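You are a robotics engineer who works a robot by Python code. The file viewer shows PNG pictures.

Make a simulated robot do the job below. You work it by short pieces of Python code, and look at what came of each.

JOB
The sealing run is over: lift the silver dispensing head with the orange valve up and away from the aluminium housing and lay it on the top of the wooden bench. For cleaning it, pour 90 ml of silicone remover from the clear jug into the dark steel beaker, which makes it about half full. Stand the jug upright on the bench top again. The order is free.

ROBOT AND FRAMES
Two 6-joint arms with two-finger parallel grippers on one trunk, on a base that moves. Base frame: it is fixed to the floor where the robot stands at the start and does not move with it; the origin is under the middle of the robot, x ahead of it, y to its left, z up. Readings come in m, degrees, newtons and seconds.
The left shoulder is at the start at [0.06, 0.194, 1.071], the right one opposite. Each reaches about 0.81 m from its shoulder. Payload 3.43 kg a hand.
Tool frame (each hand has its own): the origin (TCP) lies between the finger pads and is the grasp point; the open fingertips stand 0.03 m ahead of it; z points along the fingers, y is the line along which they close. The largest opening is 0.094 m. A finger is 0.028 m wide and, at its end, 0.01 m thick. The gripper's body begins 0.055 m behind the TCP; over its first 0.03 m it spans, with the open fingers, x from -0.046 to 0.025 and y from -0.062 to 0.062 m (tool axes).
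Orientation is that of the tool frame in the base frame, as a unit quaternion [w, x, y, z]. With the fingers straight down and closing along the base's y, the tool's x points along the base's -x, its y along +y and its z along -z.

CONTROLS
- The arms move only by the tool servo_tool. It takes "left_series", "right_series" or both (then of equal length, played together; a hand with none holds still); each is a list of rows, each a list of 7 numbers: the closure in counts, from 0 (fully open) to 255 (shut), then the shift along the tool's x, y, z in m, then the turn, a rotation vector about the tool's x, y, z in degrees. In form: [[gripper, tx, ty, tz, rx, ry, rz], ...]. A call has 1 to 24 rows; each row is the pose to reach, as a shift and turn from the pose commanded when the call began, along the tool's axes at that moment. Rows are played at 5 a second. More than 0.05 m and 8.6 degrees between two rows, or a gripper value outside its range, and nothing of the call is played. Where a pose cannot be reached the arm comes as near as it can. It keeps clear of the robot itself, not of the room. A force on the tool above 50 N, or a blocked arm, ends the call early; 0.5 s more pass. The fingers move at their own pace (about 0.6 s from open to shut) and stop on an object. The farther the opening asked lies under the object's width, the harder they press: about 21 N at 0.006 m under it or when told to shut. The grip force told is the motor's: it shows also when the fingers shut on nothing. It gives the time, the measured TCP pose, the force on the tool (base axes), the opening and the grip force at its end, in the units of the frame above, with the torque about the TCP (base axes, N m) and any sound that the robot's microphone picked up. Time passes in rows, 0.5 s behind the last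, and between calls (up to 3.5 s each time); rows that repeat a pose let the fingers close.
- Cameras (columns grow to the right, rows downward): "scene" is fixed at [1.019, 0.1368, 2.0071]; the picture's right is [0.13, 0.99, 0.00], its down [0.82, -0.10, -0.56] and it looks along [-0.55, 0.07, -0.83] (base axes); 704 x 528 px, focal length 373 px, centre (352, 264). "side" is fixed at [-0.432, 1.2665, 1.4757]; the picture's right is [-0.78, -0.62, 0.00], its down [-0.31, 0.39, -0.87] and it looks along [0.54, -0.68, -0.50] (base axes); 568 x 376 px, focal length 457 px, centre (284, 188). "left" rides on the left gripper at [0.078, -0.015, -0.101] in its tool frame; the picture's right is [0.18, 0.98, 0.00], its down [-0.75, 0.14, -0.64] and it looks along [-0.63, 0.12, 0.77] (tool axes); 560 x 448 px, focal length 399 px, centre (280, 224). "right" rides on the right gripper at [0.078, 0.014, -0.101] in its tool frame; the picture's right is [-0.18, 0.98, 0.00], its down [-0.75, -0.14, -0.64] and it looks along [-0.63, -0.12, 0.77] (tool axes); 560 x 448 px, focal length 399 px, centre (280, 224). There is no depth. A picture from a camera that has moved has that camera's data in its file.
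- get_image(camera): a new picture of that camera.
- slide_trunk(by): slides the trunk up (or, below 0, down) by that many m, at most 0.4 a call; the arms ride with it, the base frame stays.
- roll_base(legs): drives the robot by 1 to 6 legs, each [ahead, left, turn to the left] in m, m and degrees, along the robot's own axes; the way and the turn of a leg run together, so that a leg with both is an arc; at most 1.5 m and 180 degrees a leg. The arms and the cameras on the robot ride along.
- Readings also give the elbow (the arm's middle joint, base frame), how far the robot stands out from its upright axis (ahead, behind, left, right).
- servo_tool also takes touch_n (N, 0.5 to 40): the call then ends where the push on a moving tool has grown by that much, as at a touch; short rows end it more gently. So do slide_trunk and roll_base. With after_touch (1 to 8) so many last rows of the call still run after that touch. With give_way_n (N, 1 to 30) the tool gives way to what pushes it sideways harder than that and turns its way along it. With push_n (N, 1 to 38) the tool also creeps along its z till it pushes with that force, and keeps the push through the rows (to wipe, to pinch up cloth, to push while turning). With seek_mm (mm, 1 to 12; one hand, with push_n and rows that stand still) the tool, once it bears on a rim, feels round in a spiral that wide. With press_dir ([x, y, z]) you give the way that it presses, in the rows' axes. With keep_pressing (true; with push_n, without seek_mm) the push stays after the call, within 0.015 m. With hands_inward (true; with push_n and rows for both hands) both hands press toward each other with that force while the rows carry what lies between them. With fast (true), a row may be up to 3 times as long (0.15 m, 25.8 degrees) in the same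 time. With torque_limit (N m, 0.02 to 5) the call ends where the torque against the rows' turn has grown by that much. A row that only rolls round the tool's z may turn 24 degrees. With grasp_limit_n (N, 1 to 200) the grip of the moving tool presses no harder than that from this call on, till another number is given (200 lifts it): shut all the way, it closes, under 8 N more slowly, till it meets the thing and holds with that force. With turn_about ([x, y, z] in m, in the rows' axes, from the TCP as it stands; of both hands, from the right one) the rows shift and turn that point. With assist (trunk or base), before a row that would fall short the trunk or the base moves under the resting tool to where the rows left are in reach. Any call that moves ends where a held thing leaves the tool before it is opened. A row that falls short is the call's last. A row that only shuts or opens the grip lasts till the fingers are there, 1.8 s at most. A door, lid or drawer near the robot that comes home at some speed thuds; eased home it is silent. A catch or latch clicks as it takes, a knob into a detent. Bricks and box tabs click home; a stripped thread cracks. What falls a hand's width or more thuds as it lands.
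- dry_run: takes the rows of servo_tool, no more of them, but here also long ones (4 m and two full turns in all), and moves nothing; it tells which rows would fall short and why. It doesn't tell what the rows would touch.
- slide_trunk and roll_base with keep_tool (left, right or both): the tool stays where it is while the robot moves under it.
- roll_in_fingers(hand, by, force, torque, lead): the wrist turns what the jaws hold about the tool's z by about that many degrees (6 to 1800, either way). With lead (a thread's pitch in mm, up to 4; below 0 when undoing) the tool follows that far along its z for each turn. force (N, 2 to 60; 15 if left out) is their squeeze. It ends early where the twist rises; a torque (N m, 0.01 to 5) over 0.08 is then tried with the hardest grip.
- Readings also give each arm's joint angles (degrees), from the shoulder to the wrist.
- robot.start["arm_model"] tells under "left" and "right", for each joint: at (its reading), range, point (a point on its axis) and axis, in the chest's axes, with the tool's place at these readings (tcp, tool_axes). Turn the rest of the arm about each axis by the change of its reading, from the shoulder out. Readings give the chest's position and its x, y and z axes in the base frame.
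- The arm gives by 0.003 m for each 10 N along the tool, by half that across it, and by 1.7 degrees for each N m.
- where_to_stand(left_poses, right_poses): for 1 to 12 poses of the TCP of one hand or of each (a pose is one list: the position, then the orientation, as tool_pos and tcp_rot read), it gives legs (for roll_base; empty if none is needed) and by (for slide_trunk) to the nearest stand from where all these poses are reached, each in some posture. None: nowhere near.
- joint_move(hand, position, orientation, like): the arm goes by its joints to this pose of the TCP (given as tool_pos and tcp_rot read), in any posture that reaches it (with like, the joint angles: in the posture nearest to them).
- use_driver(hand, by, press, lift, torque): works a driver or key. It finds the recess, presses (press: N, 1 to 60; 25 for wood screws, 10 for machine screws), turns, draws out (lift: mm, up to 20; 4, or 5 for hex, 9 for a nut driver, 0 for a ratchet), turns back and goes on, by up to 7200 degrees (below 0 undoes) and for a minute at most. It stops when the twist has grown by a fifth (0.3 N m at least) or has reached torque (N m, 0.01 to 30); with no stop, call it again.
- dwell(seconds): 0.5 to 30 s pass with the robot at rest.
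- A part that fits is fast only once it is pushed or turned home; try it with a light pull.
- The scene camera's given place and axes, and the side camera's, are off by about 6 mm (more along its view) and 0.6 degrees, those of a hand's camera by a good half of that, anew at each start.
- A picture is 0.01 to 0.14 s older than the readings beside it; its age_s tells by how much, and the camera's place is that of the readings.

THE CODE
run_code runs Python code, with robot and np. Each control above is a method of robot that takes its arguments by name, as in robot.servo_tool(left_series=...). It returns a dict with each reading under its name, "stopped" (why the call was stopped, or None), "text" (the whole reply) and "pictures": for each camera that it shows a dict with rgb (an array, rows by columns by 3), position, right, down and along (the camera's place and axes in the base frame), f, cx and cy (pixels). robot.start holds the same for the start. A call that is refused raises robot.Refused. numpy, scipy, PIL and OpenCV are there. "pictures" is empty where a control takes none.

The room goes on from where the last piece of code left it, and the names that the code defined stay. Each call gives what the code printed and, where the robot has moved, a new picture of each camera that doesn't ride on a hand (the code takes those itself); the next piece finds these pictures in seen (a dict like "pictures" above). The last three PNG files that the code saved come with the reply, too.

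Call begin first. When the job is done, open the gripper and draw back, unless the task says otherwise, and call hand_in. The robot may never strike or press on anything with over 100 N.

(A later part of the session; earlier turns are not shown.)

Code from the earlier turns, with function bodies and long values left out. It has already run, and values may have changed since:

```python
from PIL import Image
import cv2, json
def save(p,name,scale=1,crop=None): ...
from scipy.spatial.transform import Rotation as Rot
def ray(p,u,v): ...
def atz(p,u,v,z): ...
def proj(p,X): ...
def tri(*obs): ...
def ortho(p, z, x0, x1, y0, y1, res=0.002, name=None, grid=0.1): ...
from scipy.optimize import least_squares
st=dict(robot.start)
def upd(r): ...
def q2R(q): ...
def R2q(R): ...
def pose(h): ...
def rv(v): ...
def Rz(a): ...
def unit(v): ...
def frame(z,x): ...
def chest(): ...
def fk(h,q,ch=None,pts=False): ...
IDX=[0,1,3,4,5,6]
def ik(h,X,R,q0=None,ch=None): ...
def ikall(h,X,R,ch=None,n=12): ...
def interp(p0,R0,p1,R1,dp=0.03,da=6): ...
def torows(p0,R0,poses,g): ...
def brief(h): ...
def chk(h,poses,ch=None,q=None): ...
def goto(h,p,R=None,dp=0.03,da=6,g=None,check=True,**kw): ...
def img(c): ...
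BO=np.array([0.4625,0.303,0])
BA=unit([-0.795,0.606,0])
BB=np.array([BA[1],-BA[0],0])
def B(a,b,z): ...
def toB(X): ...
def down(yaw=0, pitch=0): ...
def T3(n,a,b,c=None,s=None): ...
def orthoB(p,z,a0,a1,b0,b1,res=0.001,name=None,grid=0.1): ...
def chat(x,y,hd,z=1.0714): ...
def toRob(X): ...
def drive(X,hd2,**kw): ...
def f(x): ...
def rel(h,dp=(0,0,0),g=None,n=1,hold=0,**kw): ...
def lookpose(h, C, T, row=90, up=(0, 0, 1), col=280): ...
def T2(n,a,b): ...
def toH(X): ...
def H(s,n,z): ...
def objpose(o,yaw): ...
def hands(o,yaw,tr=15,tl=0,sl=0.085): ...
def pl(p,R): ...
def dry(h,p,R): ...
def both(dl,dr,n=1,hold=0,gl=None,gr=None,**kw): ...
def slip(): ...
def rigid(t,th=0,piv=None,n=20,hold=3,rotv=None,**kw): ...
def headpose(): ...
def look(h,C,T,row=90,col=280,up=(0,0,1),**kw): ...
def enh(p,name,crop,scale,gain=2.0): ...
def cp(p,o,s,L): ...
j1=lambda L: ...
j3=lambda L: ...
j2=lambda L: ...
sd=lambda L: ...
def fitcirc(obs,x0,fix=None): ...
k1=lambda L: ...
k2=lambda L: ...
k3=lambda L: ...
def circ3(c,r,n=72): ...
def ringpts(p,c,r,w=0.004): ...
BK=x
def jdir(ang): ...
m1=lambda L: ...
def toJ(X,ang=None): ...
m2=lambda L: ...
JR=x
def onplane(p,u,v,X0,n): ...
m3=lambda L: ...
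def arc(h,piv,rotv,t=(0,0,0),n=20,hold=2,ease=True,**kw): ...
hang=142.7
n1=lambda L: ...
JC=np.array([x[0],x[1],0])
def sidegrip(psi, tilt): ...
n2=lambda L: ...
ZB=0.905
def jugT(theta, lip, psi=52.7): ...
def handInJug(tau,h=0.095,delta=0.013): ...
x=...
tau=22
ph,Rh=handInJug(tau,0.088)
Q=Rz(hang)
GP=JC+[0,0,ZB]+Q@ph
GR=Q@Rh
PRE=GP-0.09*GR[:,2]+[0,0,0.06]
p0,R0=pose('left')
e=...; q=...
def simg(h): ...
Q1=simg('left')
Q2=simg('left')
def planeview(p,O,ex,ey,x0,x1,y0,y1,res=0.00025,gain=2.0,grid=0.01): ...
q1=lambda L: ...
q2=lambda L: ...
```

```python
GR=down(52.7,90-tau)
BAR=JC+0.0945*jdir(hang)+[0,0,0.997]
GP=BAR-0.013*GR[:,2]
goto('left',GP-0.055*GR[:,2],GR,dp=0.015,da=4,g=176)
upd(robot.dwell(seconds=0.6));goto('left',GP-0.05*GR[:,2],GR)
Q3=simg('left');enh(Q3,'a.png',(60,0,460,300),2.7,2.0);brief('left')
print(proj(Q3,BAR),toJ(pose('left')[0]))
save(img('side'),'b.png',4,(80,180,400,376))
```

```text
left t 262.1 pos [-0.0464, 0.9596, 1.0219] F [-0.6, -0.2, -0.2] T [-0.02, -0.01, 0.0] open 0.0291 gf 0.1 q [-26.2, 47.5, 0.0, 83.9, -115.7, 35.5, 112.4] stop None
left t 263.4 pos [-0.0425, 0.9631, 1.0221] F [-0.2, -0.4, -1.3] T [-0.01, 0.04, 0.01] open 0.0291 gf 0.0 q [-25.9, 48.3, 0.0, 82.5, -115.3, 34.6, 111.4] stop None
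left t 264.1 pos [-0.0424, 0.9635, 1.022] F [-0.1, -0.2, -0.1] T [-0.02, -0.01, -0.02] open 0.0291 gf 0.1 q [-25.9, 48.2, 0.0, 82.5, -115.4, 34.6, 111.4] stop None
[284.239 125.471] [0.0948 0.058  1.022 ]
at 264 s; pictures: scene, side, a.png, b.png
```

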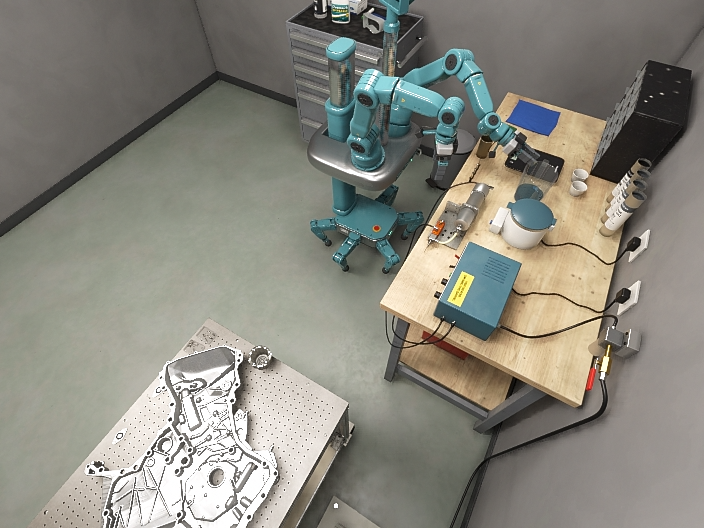

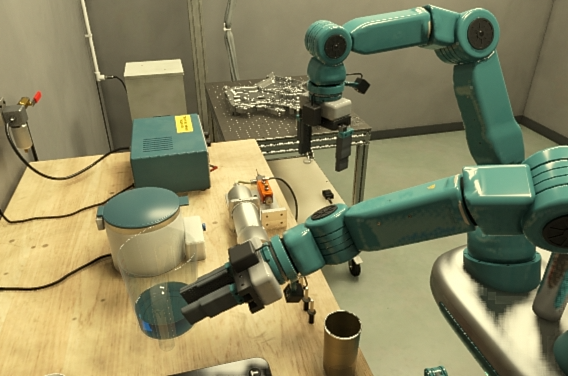

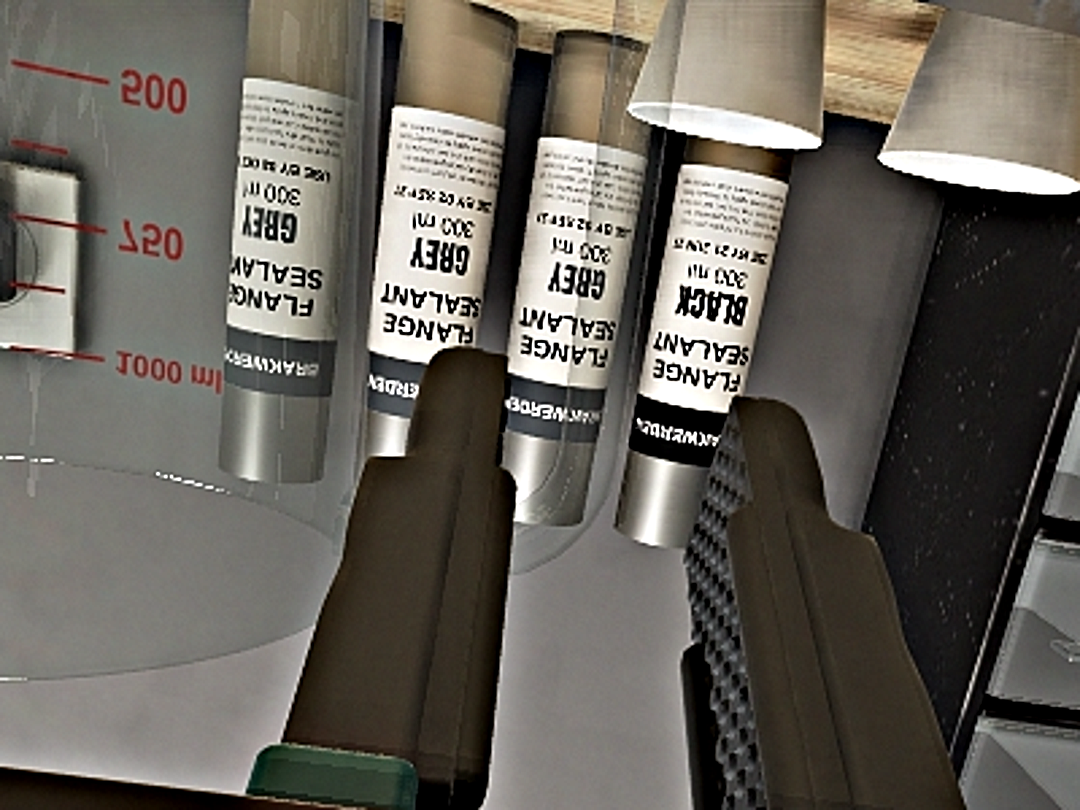

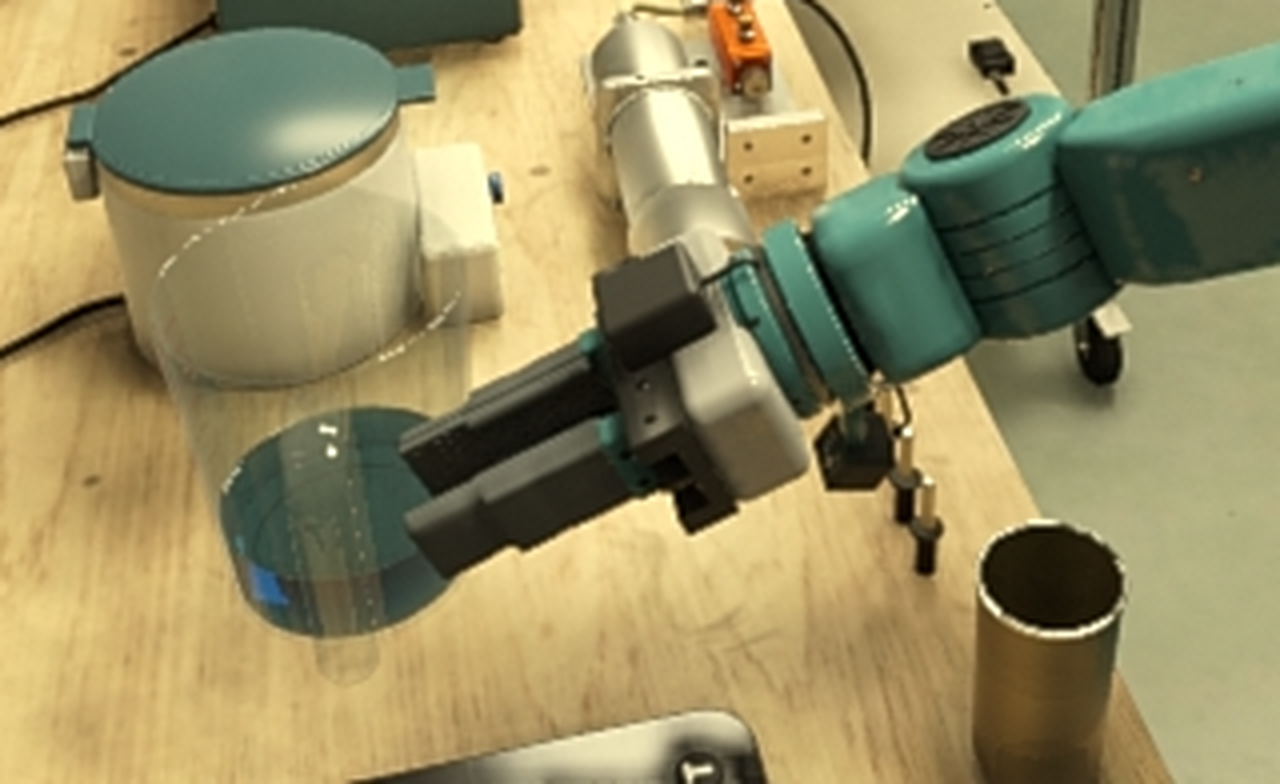

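```python
p0,R0=pose('left')
print(proj(Q3,p0+R0@[0.014,0,0.03]),(60+620/2.7,376/2.7))
goto('left',GP,GR,dp=0.005)
r=upd(robot.dwell(seconds=15));F0=st['left_mean force'];print(F0,st['right_mean force']);brief('left');print(toJ(pose('left')[0]))
Q4=img('left');enh(Q4,'a.png',(60,0,460,300),2.7,2.0)
save(img('side'),'b.png',4,(80,180,400,376))
```

```text
[291.531  135.5323] (289.6296296296296, 139.25925925925924)
left t 266.7 pos [-0.0159, 0.9974, 1.0] F [0.0, -0.3, 0.6] T [-0.02, 0.01, 0.0] open 0.0291 gf 0.0 q [-23.1, 57.0, 0.0, 68.5, -110.8, 30.5, 104.0] stop None
[-0.13, -0.02, -0.07] [0.02, -0.09, 0.04]
left t 281.7 pos [-0.0157, 0.9977, 0.9995] F [0.1, 0.4, 0.3] T [0.01, -0.02, -0.02] open 0.0291 gf 0.1 q [-23.1, 57.0, 0.0, 68.5, -110.9, 30.5, 104.1] stop None
[0.0943 0.0146 0.9995]
at 282 s; pictures: scene, side, a.png, b.png
```

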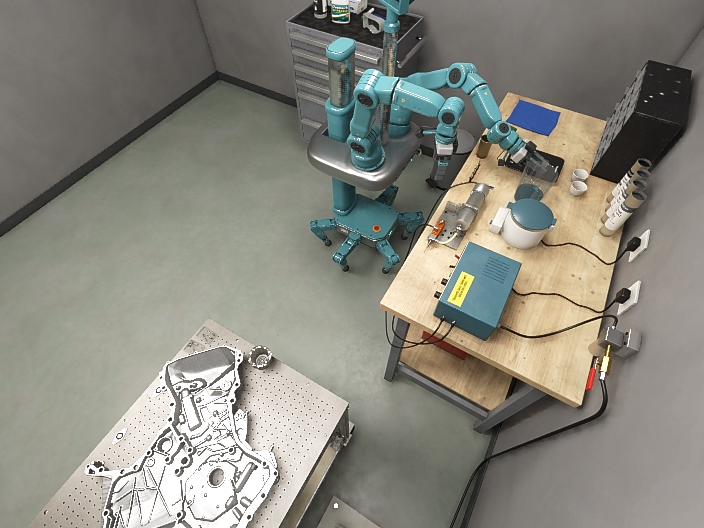

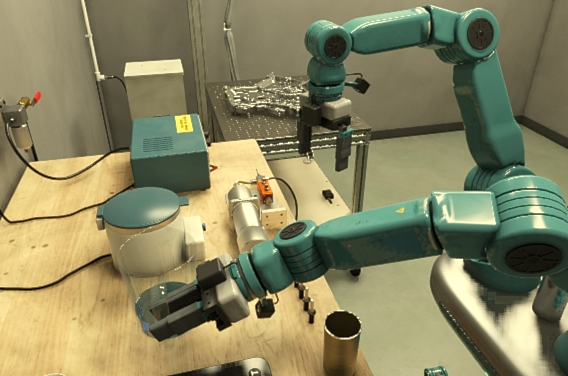

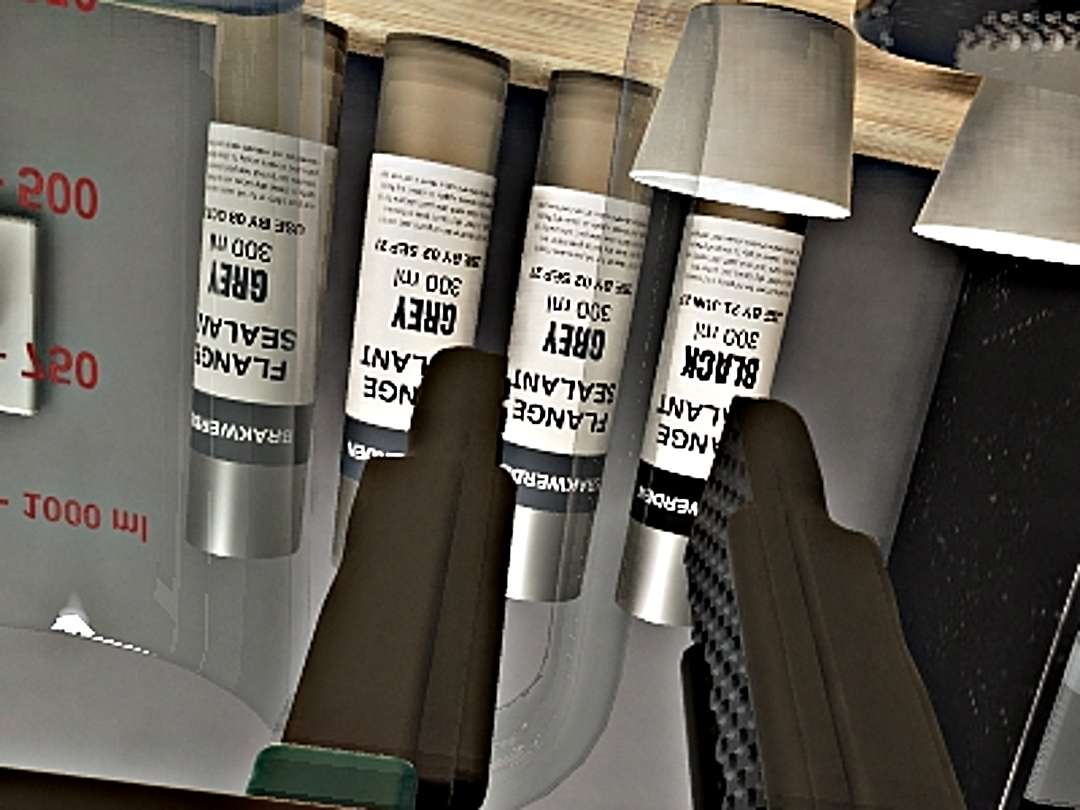

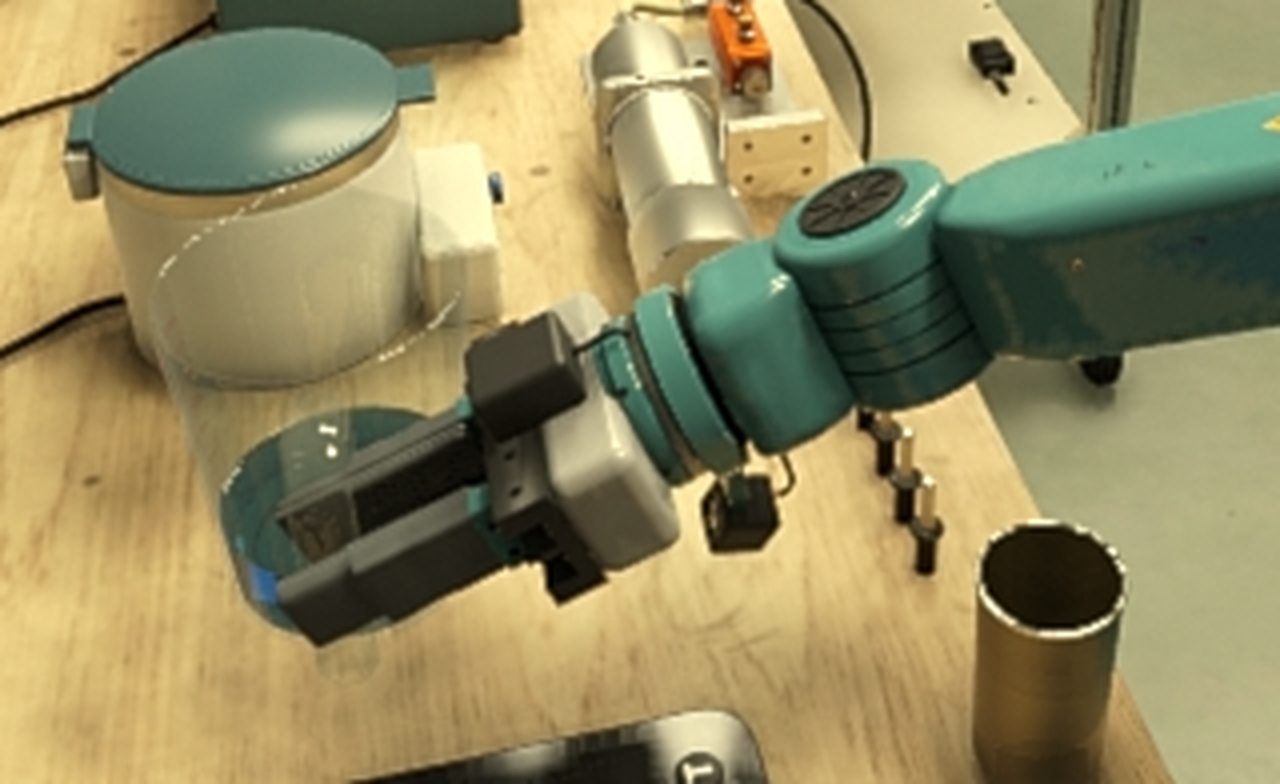

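```python
rel('left',0.006*BB,n=2,hold=3);print(toJ(pose('left')[0]))
rel('left',g=255,hold=5);print(st['left_mean force'])
Q5=img('left');PG=pose('left')
rel('left',[0,0,0.012],n=6,hold=6);print(st['left_mean force'])
Q6=img('left')
Image.fromarray(np.hstack([Q5['rgb'],Q6['rgb']])).resize((1400,560),Image.LANCZOS).save('a.png')
save(img('side'),'b.png',4,(80,180,400,376))
```

```text
left t 283.0 pos [-0.0111, 1.0039, 1.0011] F [-0.5, -1.3, 0.4] T [-0.03, 0.02, 0.05] open 0.0291 gf 0.1 q [-22.9, 58.2, 0.0, 65.9, -108.8, 29.9, 101.5] stop None
[0.0944 0.0069 1.0011]
left t 285.1 pos [-0.0114, 1.0034, 1.0013] F [0.5, 1.1, 0.6] T [0.04, 0.0, 0.07] open 0.0134 gf 20.7 q [-23.0, 58.1, 0.0, 66.1, -108.9, 30.1, 101.6] stop None
[-0.66, 0.44, 0.0]
left t 287.6 pos [-0.0105, 1.0008, 1.013] F [1.3, -0.4, -2.9] T [0.02, 0.1, -0.01] open 0.0134 gf 20.4 q [-23.4, 57.2, 0.0, 65.3, -105.4, 29.7, 98.4] stop None
[0.09, 0.23, -2.22]
at 288 s; pictures: scene, side, a.png, b.png
```

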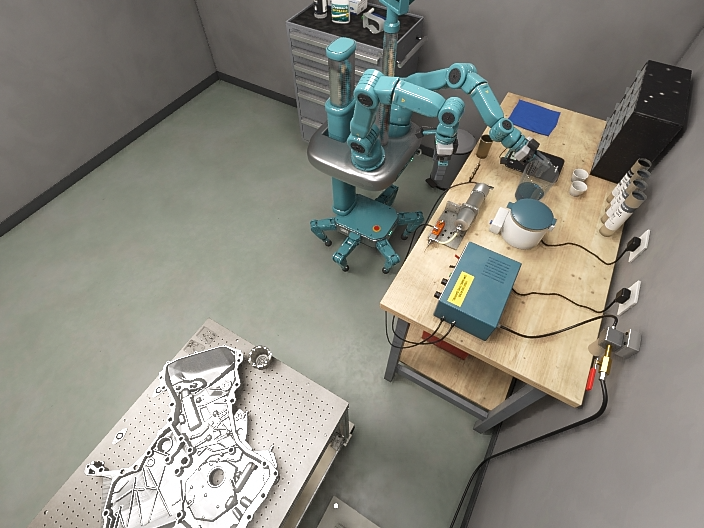

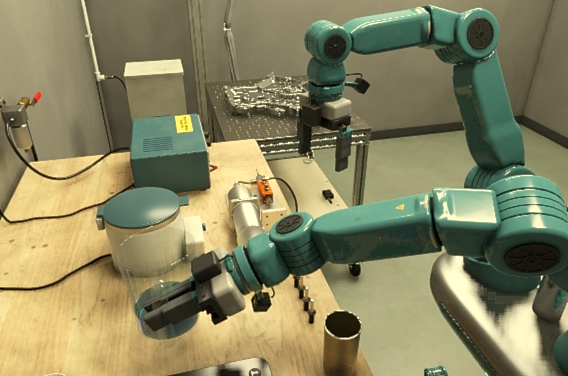

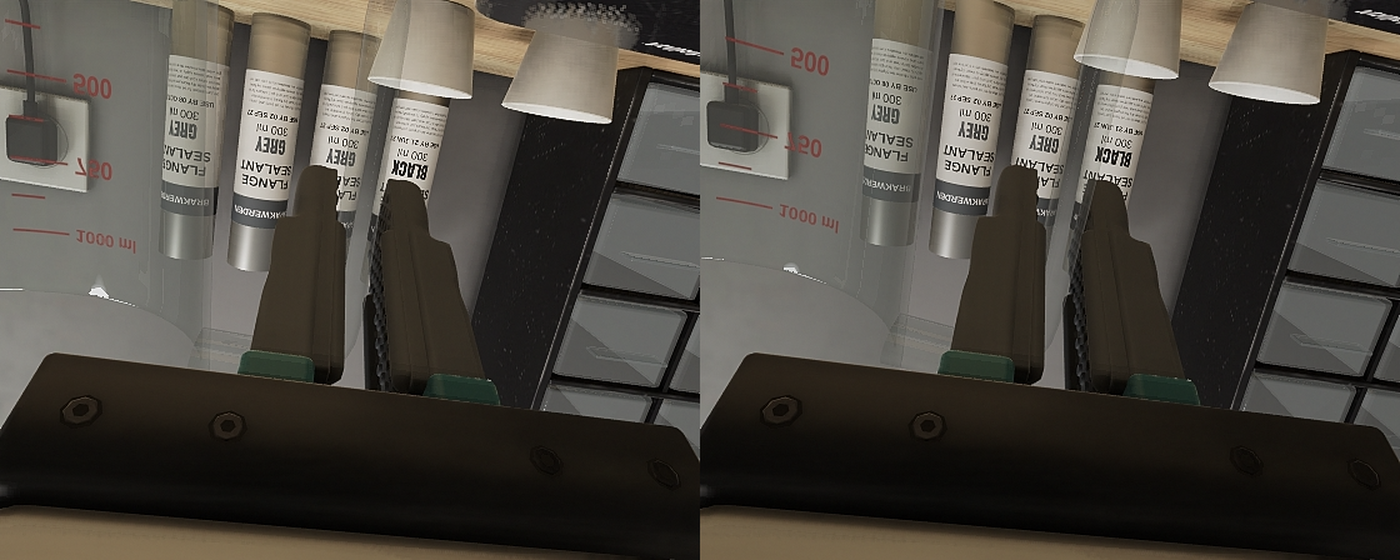

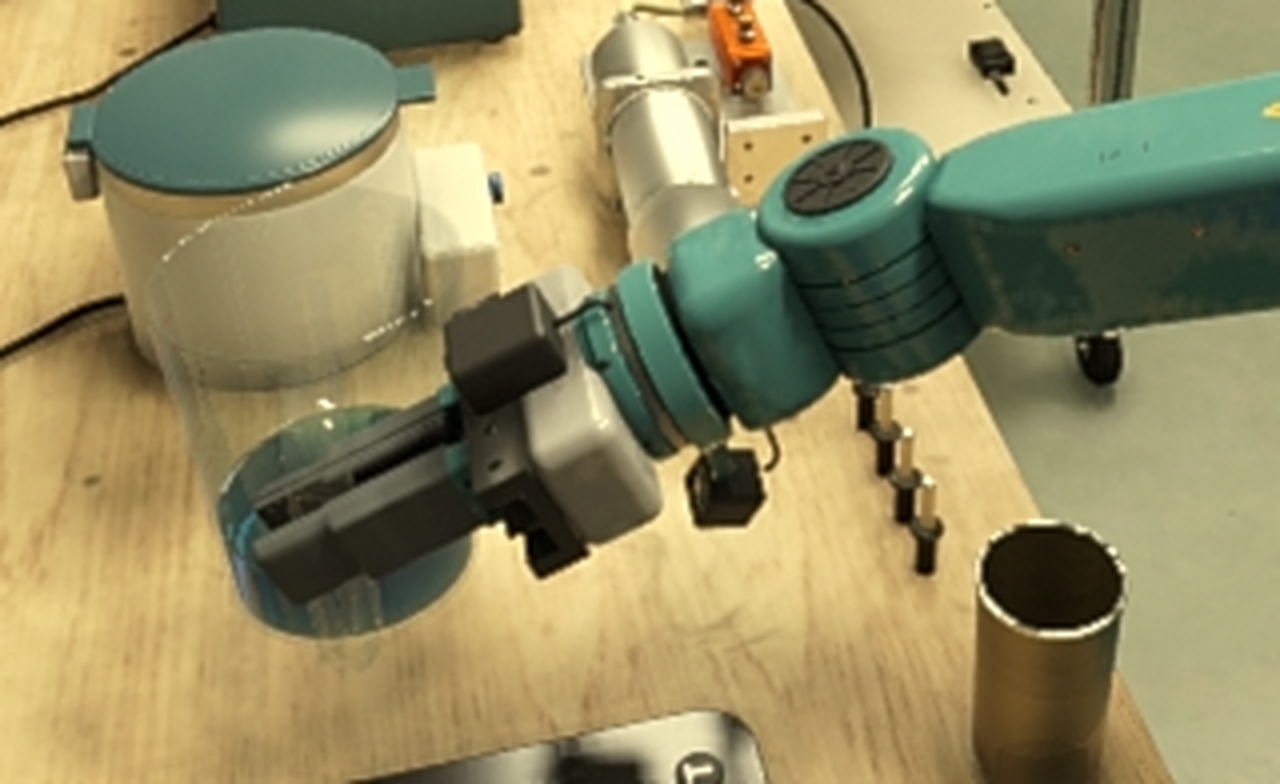

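```python
ims=[]
for i in range(3):
    rel('left',[0,0,0.008],n=4,hold=8);print(st['left_mean force'])
    ims.append(img('left'))
Image.fromarray(np.hstack([a['rgb'][:330,:400] for a in ims])).save('a.png')
save(img('side'),'b.png',4,(80,180,400,376))
```

```text
left t 290.1 pos [-0.0115, 1.0022, 1.0211] F [0.1, 0.3, -4.1] T [0.18, 0.28, 0.03] open 0.0135 gf 21.2 q [-23.6, 56.7, 0.0, 64.8, -103.3, 29.8, 95.7] stop None
[-0.11, -0.01, -4.32]
left t 292.6 pos [-0.0115, 1.004, 1.0283] F [-0.2, 0.2, -4.2] T [0.25, 0.33, 0.0] open 0.0134 gf 21.4 q [-23.8, 56.2, 0.0, 64.2, -101.5, 29.6, 93.9] stop None
[-0.18, 0.04, -4.28]
left t 295.1 pos [-0.0119, 1.0025, 1.0367] F [-0.4, 1.1, -3.9] T [0.17, 0.31, 0.0] open 0.0134 gf 21.0 q [-24.1, 55.7, 0.0, 63.4, -99.2, 29.7, 91.4] stop None
[0.06, -0.04, -4.26]
at 295 s; pictures: scene, side, a.png, b.png
```

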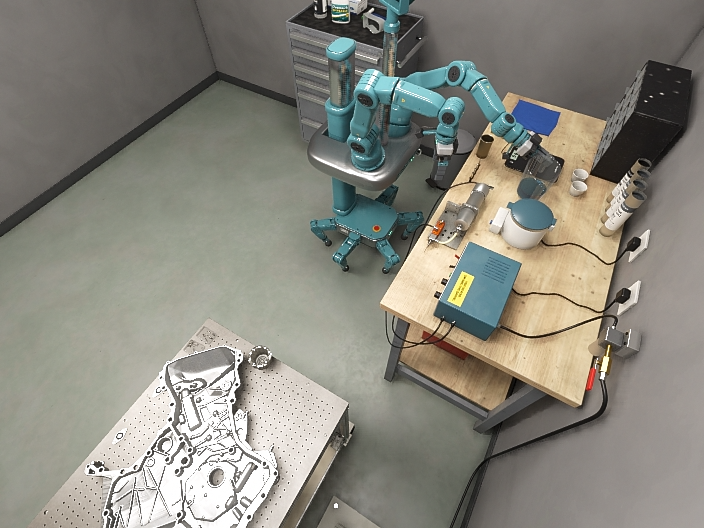

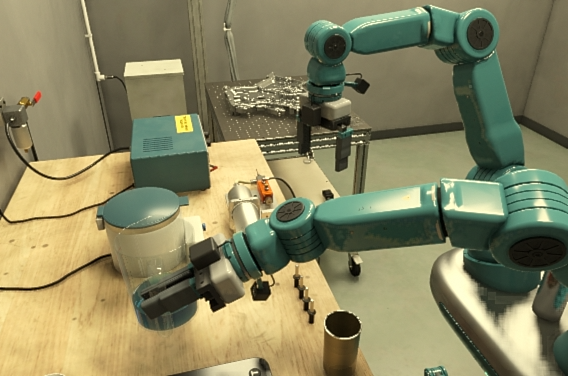

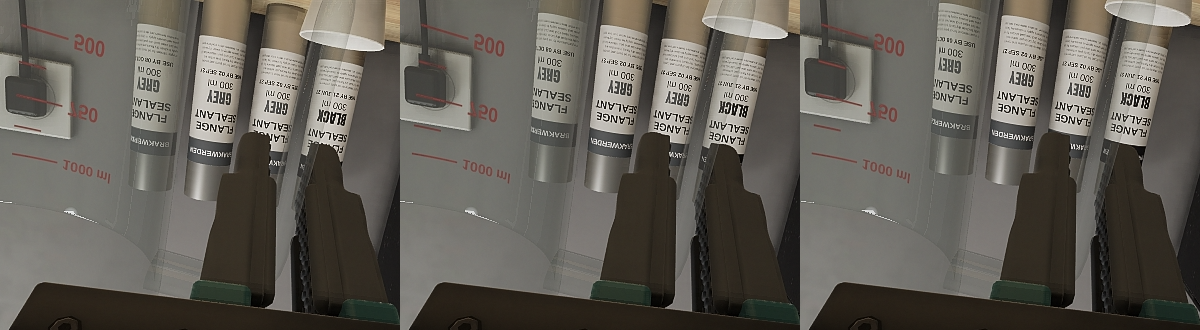

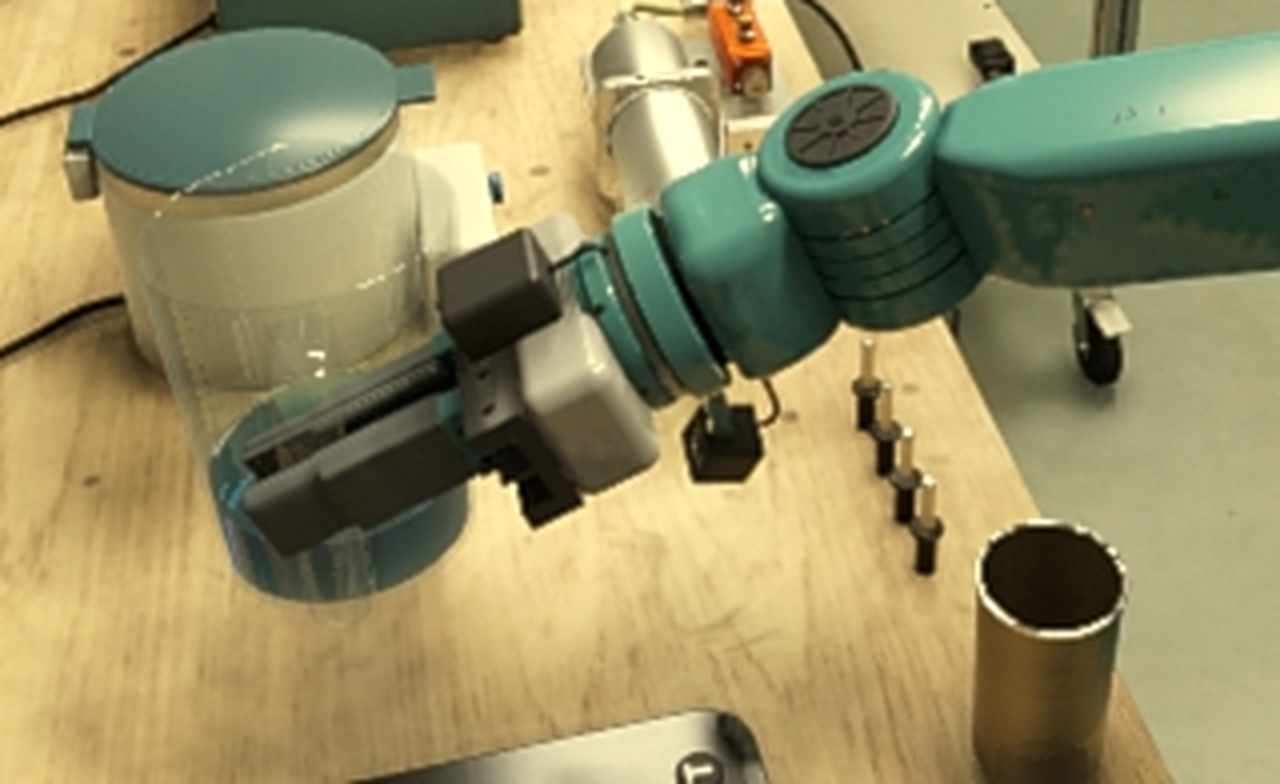

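```python
r=upd(robot.dwell(seconds=20));W0=st['left_mean force'];print('W0',W0)
Q7=img('left');PQ7=pose('left')
def ticks(p,show=None,xmax=200):
    im=p['rgb'].astype('f4');red=(im[...,0]-(im[...,1]+im[...,2])/2)/(im.sum(2)+40)*3
    red[:,xmax:]=0
    m=(red>0.2).astype('u1');n,lab,stt,cen=cv2.connectedComponentsWithStats(m,connectivity=8);out=[]
    for i in range(1,n):
        ys,xs=np.nonzero(lab==i)
        if len(xs)<10: continue
        Pp=np.stack([xs+.5,ys+.5],1);w=red[ys,xs];c=(Pp*w[:,None]).sum(0)/w.sum();u,s,vt=np.linalg.svd((Pp-c)*np.sqrt(w/w.sum())[:,None],full_matrices=False)
        if s[0]>4*s[1] and s[0]>3:
            d=vt[0]*np.sign(vt[0][0]);t=(Pp-c)@d;out.append(np.r_[c+d*(t.min()-.3),c+d*(t.max()+.3)].round(1))
    return out
for n,p in dict(Q1=Q1,Q2=Q2,Q3=Q3,Q4=Q4,Q5=Q5,Q7=Q7).items(): print(n,[t.tolist() for t in ticks(p)])
Image.fromarray(np.hstack([p['rgb'][:240,:180] for p in(Q2,Q3,Q5,Q7)])).resize((1440,480),Image.LANCZOS).save('a.png')
```

```text
W0 [0.01, -0.01, -4.17]
Q1 [[90.3, 50.0, 98.7, 15.2], [84.4, 48.4, 88.4, 38.1], [173.2, 62.6, 187.8, 64.1], [113.3, 70.9, 129.9, 73.7], [148.2, 70.4, 158.8, 73.6], [129.2, 76.6, 140.7, 78.8], [127.2, 79.6, 138.8, 80.8], [121.2, 81.2, 134.8, 83.7], [143.9, 88.0, 184.8, 96.4], [14.5, 104.1, 42.6, 112.1], [141.0, 103.0, 152.8, 106.6], [41.3, 283.3, 199.9, 302.9], [95.1, 287.0, 118.8, 289.7], [0.0, 420.8, 200.7, 436.9], [61.3, 436.5, 79.9, 439.0]]
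Q2 [[92.3, 30.1, 104.8, 32.3], [99.2, 39.4, 111.7, 41.9], [119.3, 52.2, 134.1, 56.7], [117.0, 74.2, 141.9, 80.2], [115.2, 94.5, 127.8, 97.6], [50.5, 196.9, 60.1, 184.6], [27.8, 290.7, 201.3, 312.1], [-0.5, 426.5, 200.3, 434.6]]
Q3 [[65.0, 23.2, 100.0, 30.6], [64.2, 52.6, 84.8, 56.5], [65.1, 80.1, 98.9, 85.7], [63.2, 105.1, 83.8, 107.8], [84.2, 131.3, 97.9, 133.1], [-0.5, 425.9, 200.3, 433.9]]
Q4 [[179.2, 1.4, 200.1, 4.9], [15.0, 21.3, 41.9, 27.0], [16.1, 59.8, 60.9, 67.8], [16.2, 94.3, 42.9, 98.1], [18.1, 125.9, 61.8, 131.6], [19.2, 155.4, 43.9, 157.7], [20.2, 182.0, 62.9, 185.8], [-0.5, 425.9, 200.3, 433.9]]
Q5 [[177.2, 0.1, 200.0, 3.0], [4.0, 16.3, 31.9, 22.3], [5.2, 56.4, 52.9, 65.0], [7.1, 92.9, 34.9, 96.5], [8.1, 125.1, 53.8, 131.2], [10.2, 155.7, 35.8, 158.2], [11.2, 183.4, 54.8, 187.1], [-0.5, 425.9, 200.3, 433.9]]
Q7 [[19.1, 22.6, 66.9, 37.2], [16.2, 59.4, 44.9, 67.0], [14.3, 93.0, 60.8, 104.4], [12.1, 123.9, 38.8, 129.5], [10.3, 152.1, 55.9, 161.2], [-0.5, 425.9, 200.3, 434.0]]
at 315 s; pictures: scene, side, a.png
```

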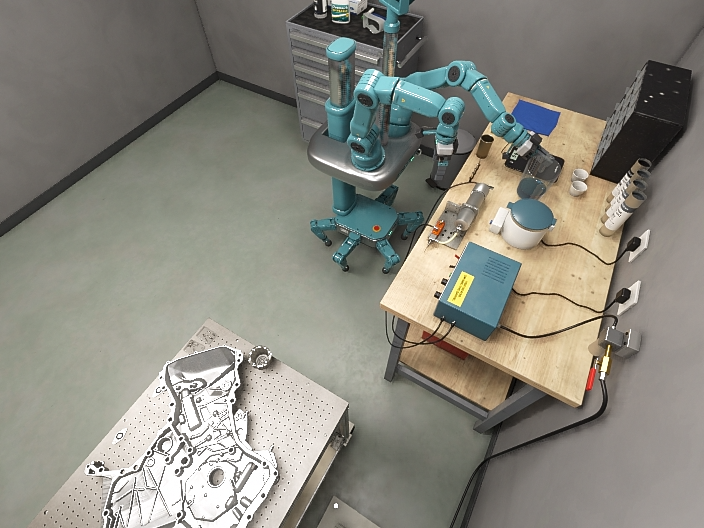

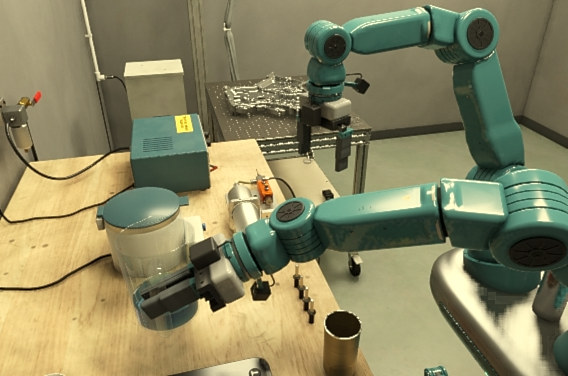

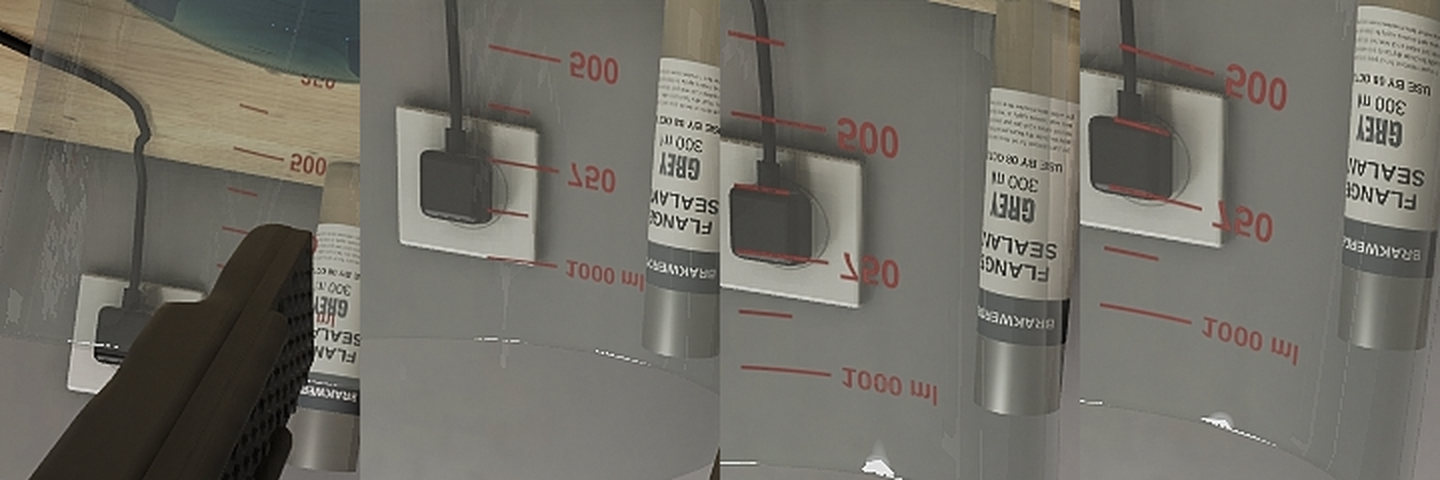

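```python
def conehit(p,u,v):
    o,d=ray(p,u,v)
    from scipy.optimize import brentq
    f=lambda t:np.linalg.norm((o+t*d-JC)[:2])-(0.0495+((o+t*d)[2]-0.905)*0.077)
    t0=(JC-o)[:2]@d[:2]/(d[:2]@d[:2]);return o+brentq(f,t0,t0+0.2)*d
T4=ticks(Q4)[1:7];T3_=ticks(Q3)[:5];T5=ticks(Q5)[1:7]
MP=[]
for i,t in enumerate(T4):
    for k in(0,2):
        X=conehit(Q4,t[k],t[k+1]);MP.append(X)
        s=''
        if 1<=i<=4: s=toJ(tri((Q4,t[k],t[k+1]),(Q3,*T3_[i-1][k:k+2]))[0])
        print(375+125*i,toJ(X),s)
MP=np.array(MP)
# jug frame: x to the handle, z up, origin at base centre
QJ0=Rz(hang);OJ0=JC+[0,0,ZB]
MJ=(MP-OJ0)@QJ0
BARJ=QJ0.T@(BAR-OJ0)
pg,Rg=PG
Rjh0=Rg.T@QJ0;ojh0=Rg.T@(OJ0-pg)     # jug in hand at the grasp
def jugpose(p,hp,x0=None,verbose=True):
    pH,RH_=hp;T=[t for t in ticks(p,xmax=130) if t[1]<260 and t[0]>1]
    def model(x):
        Rr=rv(x[:3]);R=Rjh0@Rr;o=ojh0+Rjh0@(BARJ-Rr@BARJ+x[3:]/1000)
        return RH_@R,pH+RH_@o
    x=np.array([0,-6,0,0,0,0.]) if x0 is None else x0
    for it in range(3):
        R,o=model(x);U=np.array([proj(p,o+R@m) for m in MJ]).reshape(-1,4)
        pairs=[(np.argmin(np.abs(U-t).sum(1)),t) for t in T];pairs=[(i,t) for i,t in pairs if np.abs(U[i]-t).max()<22]
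        def f(x):
            R,o=model(x);U=np.array([proj(p,o+R@m) for m in MJ]).reshape(-1,4)
            return np.r_[np.concatenate([(U[i]-t)*[1,2,1,2] for i,t in pairs]),x[3:]/[0.5,1.5,1.5],x[0]/4,x[2]/4]
        s=least_squares(f,x,loss='soft_l1');x=s.x
    R,o=model(x)
    if verbose: print('in hand',x.round(1),'n',len(pairs),'res',np.abs(s.fun[:-5]).mean().round(2))
    return R,o,x
jugpose(Q5,PG,np.zeros(6))
R,o,XJ=jugpose(Q7,PQ7)
LIP=np.array([-0.0705,0.0,0.139])
print('axis',toB(BO+R[:,2]),'lip',toB(o+R@LIP))
```

```text
375 [-0.02   -0.0495  0.9552] 
375 [-0.011  -0.0522  0.9553] 
500 [-0.0205 -0.0505  0.9699] [-0.0183 -0.0456  0.9694]
500 [-0.0043 -0.0543  0.97  ] [-0.0027 -0.0494  0.9695]
625 [-0.0213 -0.0513  0.984 ] [-0.0188 -0.0459  0.9832]
625 [-0.0118 -0.0543  0.984 ] [-0.01   -0.0496  0.9832]
750 [-0.0215 -0.0524  0.9975] [-0.0187 -0.0468  0.9964]
750 [-0.0047 -0.0564  0.9976] [-0.0032 -0.0519  0.9966]
875 [-0.0219 -0.0533  1.0109] [-0.0206 -0.0498  1.0098]
875 [-0.0126 -0.0563  1.011 ] [-0.0103 -0.0505  1.0094]
1000 [-0.0223 -0.0542  1.0237] 
1000 [-0.005  -0.0584  1.0238] 
in hand [ 0.7 -0.2 -0.2 -0.2 -0.9  0.2] n 6 res 0.32
in hand [ 1.4 -6.7  0.8  0.1  0.2  0.1] n 5 res 0.23
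axis [-0.1124  0.0276  0.9933] lip [0.6323 0.2787 1.0606]
at 315 s; pictures: none, as the robot has not moved
```

```python
pH,RH_=PQ7;RJH=RH_.T@R;OJH=RH_.T@(o-pH)
def handfor(theta,lip,psi=52.7):
    Q=rv(jdir(psi)*theta)@Rz(psi+90);oo=np.array(lip)-Q@LIP
    Rh=Q@RJH.T;return oo-Rh@OJH,Rh
# retained volume
zz,xx,yy=np.meshgrid(np.arange(0.0035,0.142,0.001)+.0005,np.arange(-0.072,0.06,0.001)+.0005,np.arange(-0.06,0.06,0.001)+.0005,indexing='ij')
ang=np.abs(np.arctan2(yy,-xx));sp=0.011*np.clip((zz-0.112)/0.028,0,1)**1.5*np.exp(-(ang/0.33)**2)
ins=np.hypot(xx,yy)<0.0495+0.06*(zz-0.0035)+sp
xi,zi=xx[ins],zz[ins]
def Vret(th,head=0): t=np.radians(th);return ((xi-(-0.068))*np.sin(t)+(zi-0.139)*np.cos(t)<head).sum()*1e-3
print([(th,round(Vret(th))) for th in range(54,80,2)])
BKc=BK[:3].copy()
for (a,b,zc) in[(0.8,-0.56,0.996),(0.9,-0.56,0.996),(0.9,-0.56,0.92),(0.93,-0.55,0.95),(0.85,-0.54,0.92)]:
    X=B(a,b,0);ch=chat(X[0],X[1],52.7,zc);q=np.array(st['left_joint angles']);out=[]
    for th,da,dz in((6,0.04,0.12),(30,0.02,0.08),(55,0.01,0.03),(75,0.008,0.018)):
        p_,R_=handfor(th,BKc+da*BA+[0,0,dz]);q,e=ik('left',p_,R_,q,ch);out.append((q[IDX].round(0).astype(int).tolist(),round(e,3)))
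    p_,R_=lookpose('right',B(0.74,0.0,1.25),BKc,80,BA+BB*0.5);q,e=ik('right',p_,R_,None,ch)
    print(a,b,zc,out,'R',q[IDX].round(0),round(e,3))
print(toB(p_),toB(handfor(70,BKc+0.008*BA+[0,0,0.018])[0]))
```

```text
[(54, 375), (56, 331), (58, 288), (60, 249), (62, 211), (64, 176), (66, 144), (68, 114), (70, 87), (72, 63), (74, 43), (76, 25), (78, 12)]
0.8 -0.56 0.996 [([3, 9, 115, -164, 14, 145], 0.004), ([-6, 8, 114, -129, 25, 92], 0.0), ([-17, 13, 114, -123, 43, 67], 0.0), ([-25, 18, 111, -120, 56, 48], 0.0)] R [-28.  58.  13.  -7. 105. -37.] 0.063
0.9 -0.56 0.996 [([-12, 13, 117, -138, 26, 126], 0.0), ([-21, 15, 113, -117, 38, 87], 0.0), ([-30, 22, 109, -113, 54, 65], 0.0), ([-37, 28, 101, -111, 65, 45], 0.0)] R [-20.  54.  13.  -8. 111. -46.] 0.05
0.9 -0.56 0.92 [([-16, 8, 108, -102, 21, 90], 0.0), ([-25, 11, 102, -95, 37, 63], 0.0), ([-33, 18, 98, -100, 53, 47], 0.0), ([-40, 25, 90, -103, 63, 29], 0.0)] R [-22.  48.  13.  -9. 110. -45.] 0.084
0.93 -0.55 0.95 [([-19, 10, 113, -115, 27, 106], 0.0), ([-28, 14, 107, -102, 41, 74], 0.0), ([-36, 21, 102, -103, 56, 54], 0.0), ([-42, 29, 93, -104, 67, 35], 0.0)] R [-19.  49.  13.  -9. 114. -48.] 0.062
0.85 -0.54 0.92 [([-9, 2, 111, -103, 14, 88], 0.0), ([-19, 4, 108, -96, 32, 61], 0.0), ([-29, 10, 106, -102, 49, 47], 0.0), ([-36, 17, 100, -105, 60, 31], 0.0)] R [-27.  50.  13.  -8. 111. -39.] 0.078
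[0.8209 0.0389 1.1578] [0.9735 0.0274 1.1501]
at 315 s; pictures: none, as the robot has not moved
```

```python
X=B(0.87,-0.54,0);ch=chat(X[0],X[1],52.7,0.98)
q=np.array(st['left_joint angles'])
for th,da,dz in((6,0.04,0.12),(30,0.02,0.08),(55,0.01,0.03),(68,0.008,0.018)):
    p_,R_=handfor(th,BKc+da*BA+[0,0,dz]);q,e=ik('left',p_,R_,q,ch);print(q[IDX].round(0),round(e,3))
Cc=BKc+0.29*unit(-0.5*BA-0.05*BB+np.array([0,0,0.866]))
for row in(100,200):
  for az in range(0,360,30):
    up=BB*np.cos(np.radians(az))+BA*np.sin(np.radians(az))
    p_,R_=lookpose('right',Cc,BKc+[0,0,-0.01],row,up)
    sol=ikall('right',p_,R_,ch,4)
    print(row,az,toB(p_).round(2),toB(p_-0.205*R_[:,2]).round(2),[s[IDX].round(0).astype(int).tolist() for s in sol])
```

```text
[  -8.    7.  120. -139.   21.  125.] 0.0
[ -18.    8.  116. -115.   35.   84.] 0.0
[ -28.   15.  113. -112.   52.   63.] 0.0
[ -34.   19.  110. -111.   60.   51.] 0.0
100 0 [0.78 0.06 1.13] [0.67 0.13 1.29] []
100 30 [0.79 0.06 1.14] [0.72 0.13 1.32] []
100 60 [0.8  0.05 1.15] [0.76 0.1  1.34] []
100 90 [0.81 0.03 1.15] [0.79 0.04 1.35] []
100 120 [0.81 0.01 1.15] [ 0.78 -0.03  1.35] [[-27, 42, 35, -16, 98, -98], [-27, 42, 35, 164, -98, 82]]
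100 150 [ 0.8  -0.    1.14] [ 0.76 -0.07  1.33] [[-25, 26, 65, -14, 73, -123]]
100 180 [ 0.79 -0.01  1.14] [ 0.71 -0.09  1.31] [[-21, 18, 79, -6, 58, -154]]
100 210 [ 0.78 -0.01  1.13] [ 0.67 -0.09  1.28] [[-14, 15, 85, 10, 53, 165]]
100 240 [0.76 0.   1.12] [ 0.62 -0.06  1.26] [[-6, 19, 80, 26, 61, 122]]
100 270 [0.75 0.02 1.12] [ 0.6  -0.    1.24] [[-2, 31, 62, 31, 80, 88]]
100 300 [0.76 0.04 1.12] [0.6  0.06 1.25] []
100 330 [0.76 0.05 1.12] [0.63 0.11 1.27] []
200 0 [0.79 0.03 1.13] [0.68 0.14 1.27] []
200 30 [0.79 0.03 1.13] [0.73 0.14 1.29] []
200 60 [0.79 0.03 1.13] [0.78 0.11 1.32] []
200 90 [0.79 0.03 1.13] [0.81 0.04 1.33] []
200 120 [0.79 0.03 1.13] [ 0.81 -0.03  1.33] [[-28, 42, 41, -30, 95, -95]]
200 150 [0.79 0.02 1.13] [ 0.78 -0.08  1.31] [[-27, 26, 71, -30, 65, -112]]
200 180 [0.79 0.02 1.13] [ 0.73 -0.1   1.28] [[-23, 17, 86, -22, 43, -140]]
200 210 [0.79 0.02 1.13] [ 0.68 -0.1   1.25] [[-15, 14, 93, 10, 32, 167]]
200 240 [0.78 0.02 1.13] [ 0.63 -0.07  1.23] [[-6, 18, 88, 42, 46, 110]]
200 270 [0.78 0.03 1.13] [ 0.6  -0.01  1.21] [[-1, 30, 70, 47, 73, 81]]
200 300 [0.78 0.03 1.13] [0.6  0.06 1.22] [[-1, 52, 29, 45, 106, 68]]
200 330 [0.78 0.03 1.13] [0.63 0.12 1.24] []
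at 315 s; pictures: none, as the robot has not moved
```

```python
def smooth(h,p1,R1=None,n=20,hold=2,**kw):
    p0,R0=pose(h);R1=R0 if R1 is None else R1
    return arc(h,p0,np.degrees(Rot.from_matrix(R1@R0.T).as_rotvec()),np.array(p1)-p0,n=n,hold=hold,**kw)
p0,R0=pose('left')
smooth('left',p0+[0,0,0.085]+0.02*BA,n=14)
smooth('left',B(1.0,0.17,1.125),n=20)
r=drive(B(0.87,-0.54,0),52.7);brief('left')
Q8=simg('left');R,o,XJ=jugpose(Q8,pose('left'),XJ);print(toB(o),toB(o+R@LIP),st['chest position'])
```

```text
left t 318.4 pos [-0.0276, 1.0149, 1.1221] F [0.0, 0.0, -5.1] T [0.21, 0.31, -0.01] open 0.0134 gf 21.0 q [-25.1, 50.8, 0.0, 55.0, -76.0, 31.2, 65.1] stop None
mean [-0.31, -0.03, -3.96]
left t 322.9 pos [-0.2293, 1.0434, 1.123] F [0.0, 0.7, -3.9] T [0.23, 0.29, 0.0] open 0.0134 gf 21.2 q [-9.4, 19.2, 0.0, 97.6, -107.9, 16.5, 93.3] stop None
mean [0.07, 0.1, -3.95]
None [-0.5529, 0.4, 53.0] [ 0.8663 -0.5384  0.    ]
left t 325.1 pos [-0.3192, 1.0379, 1.1226] F [-0.1, 0.6, -5.3] T [0.24, 0.27, -0.01] open 0.0134 gf 20.9 q [-9.4, 19.2, 0.0, 97.6, -108.0, 16.5, 93.4] stop None
in hand [ 1.1 -6.4  1.4  0.3  1.3 -0.9] n 5 res 0.3
[0.9843 0.1155 1.0177] [0.8994 0.1196 1.1483] [-0.5565, 0.4015, 0.9959]
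at 326 s; pictures: scene, side
```

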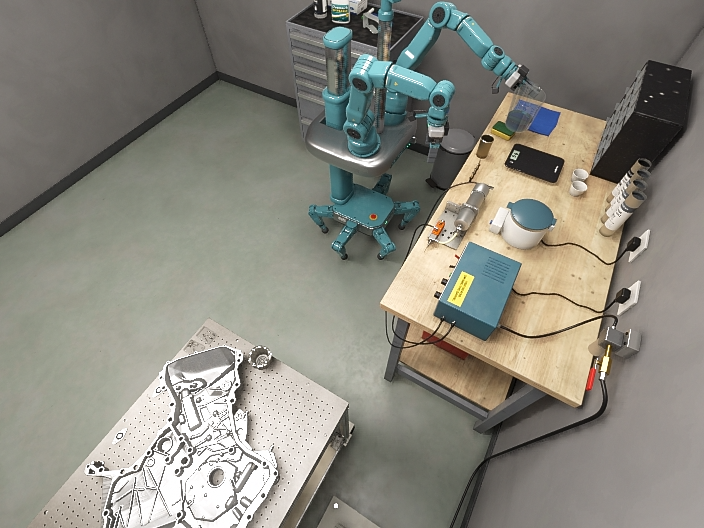

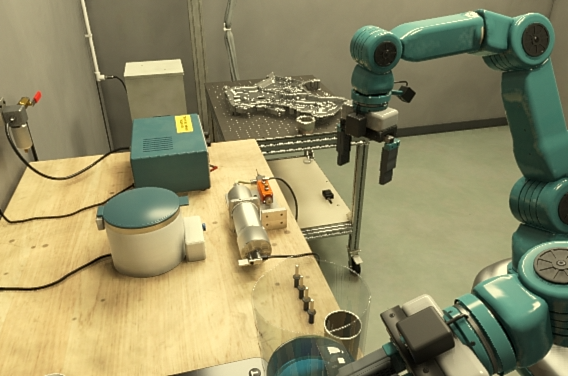

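```python
def setjug(R,o):
    global RJH,OJH
    pH,RH_=pose('left');RJH=RH_.T@R;OJH=RH_.T@(o-pH)
def jugstate(R,o):
    ax=R[:,2];th=np.degrees(np.arccos(ax[2]));psi=np.degrees(np.arctan2(ax[1],ax[0]))+90
    low=np.degrees(np.arctan2(R[2,1],R[2,0]))
    print('tilt %.2f psi %.1f spout-off %.1f'%(th,psi,low),'lip-beaker',(toB(o+R@LIP)-toB(BKc)).round(4));return th
setjug(R,o)
p_,R_=handfor(40,BKc+0.035*BA+[0,0,0.07]);smooth('left',p_,R_,n=22)
Q8=simg('left');R,o,XJ=jugpose(Q8,pose('left'),XJ);jugstate(R,o);setjug(R,o)
az=240;UPW=BB*np.cos(np.radians(az))+BA*np.sin(np.radians(az))
pw,Rw=lookpose('right',Cc,BKc+[0,0,-0.01],100,UPW)
goto('right',B(0.62,-0.08,1.14),down(0,0))
goto('right',pw-0.05*BA+[0,0,0.01],Rw);goto('right',pw,Rw)
W1=simg('right');enh(W1,'a.png',(130,0,430,240),3.6,1.6)
print(proj(W1,o+R@LIP),proj(W1,BKc))
```

```text
left t 330.7 pos [-0.3619, 0.9674, 1.1347] F [0.6, 0.5, -5.5] T [0.09, 0.16, -0.01] open 0.0133 gf 21.2 q [-19.2, 9.3, 0.0, 115.9, -115.3, 38.7, 74.6] stop None
mean [0.27, -0.17, -3.9]
in hand [ 0.2 -5.8  1.   0.3  1.1  0.5] n 5 res 0.39
tilt 39.25 psi 51.5 spout-off -0.7 lip-beaker [ 0.0347 -0.0009  0.0722]
right t 335.5 pos [-0.079, 0.6141, 1.1397] F [0.3, -0.5, 0.2] T [0.0, -0.02, -0.01] open 0.0935 gf 0.1 q [-9.6, 16.6, 0.0, 69.9, -20.1, 96.8, 60.6] stop None
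right t 339.0 pos [-0.1026, 0.7379, 1.1323] F [-0.3, -0.2, 0.5] T [0.0, -0.01, 0.0] open 0.0935 gf 0.0 q [0.6, 18.3, 0.0, 79.1, 27.7, 65.4, 116.1] stop None
right t 340.1 pos [-0.1447, 0.7681, 1.1205] F [-0.3, 0.5, 0.4] T [0.03, -0.01, -0.01] open 0.0935 gf 0.0 q [-5.4, 18.8, 0.0, 83.7, 27.2, 58.0, 119.2] stop None
[196.5067   3.3494] [278.4285  96.8532]
at 341 s; pictures: scene, side, a.png
```

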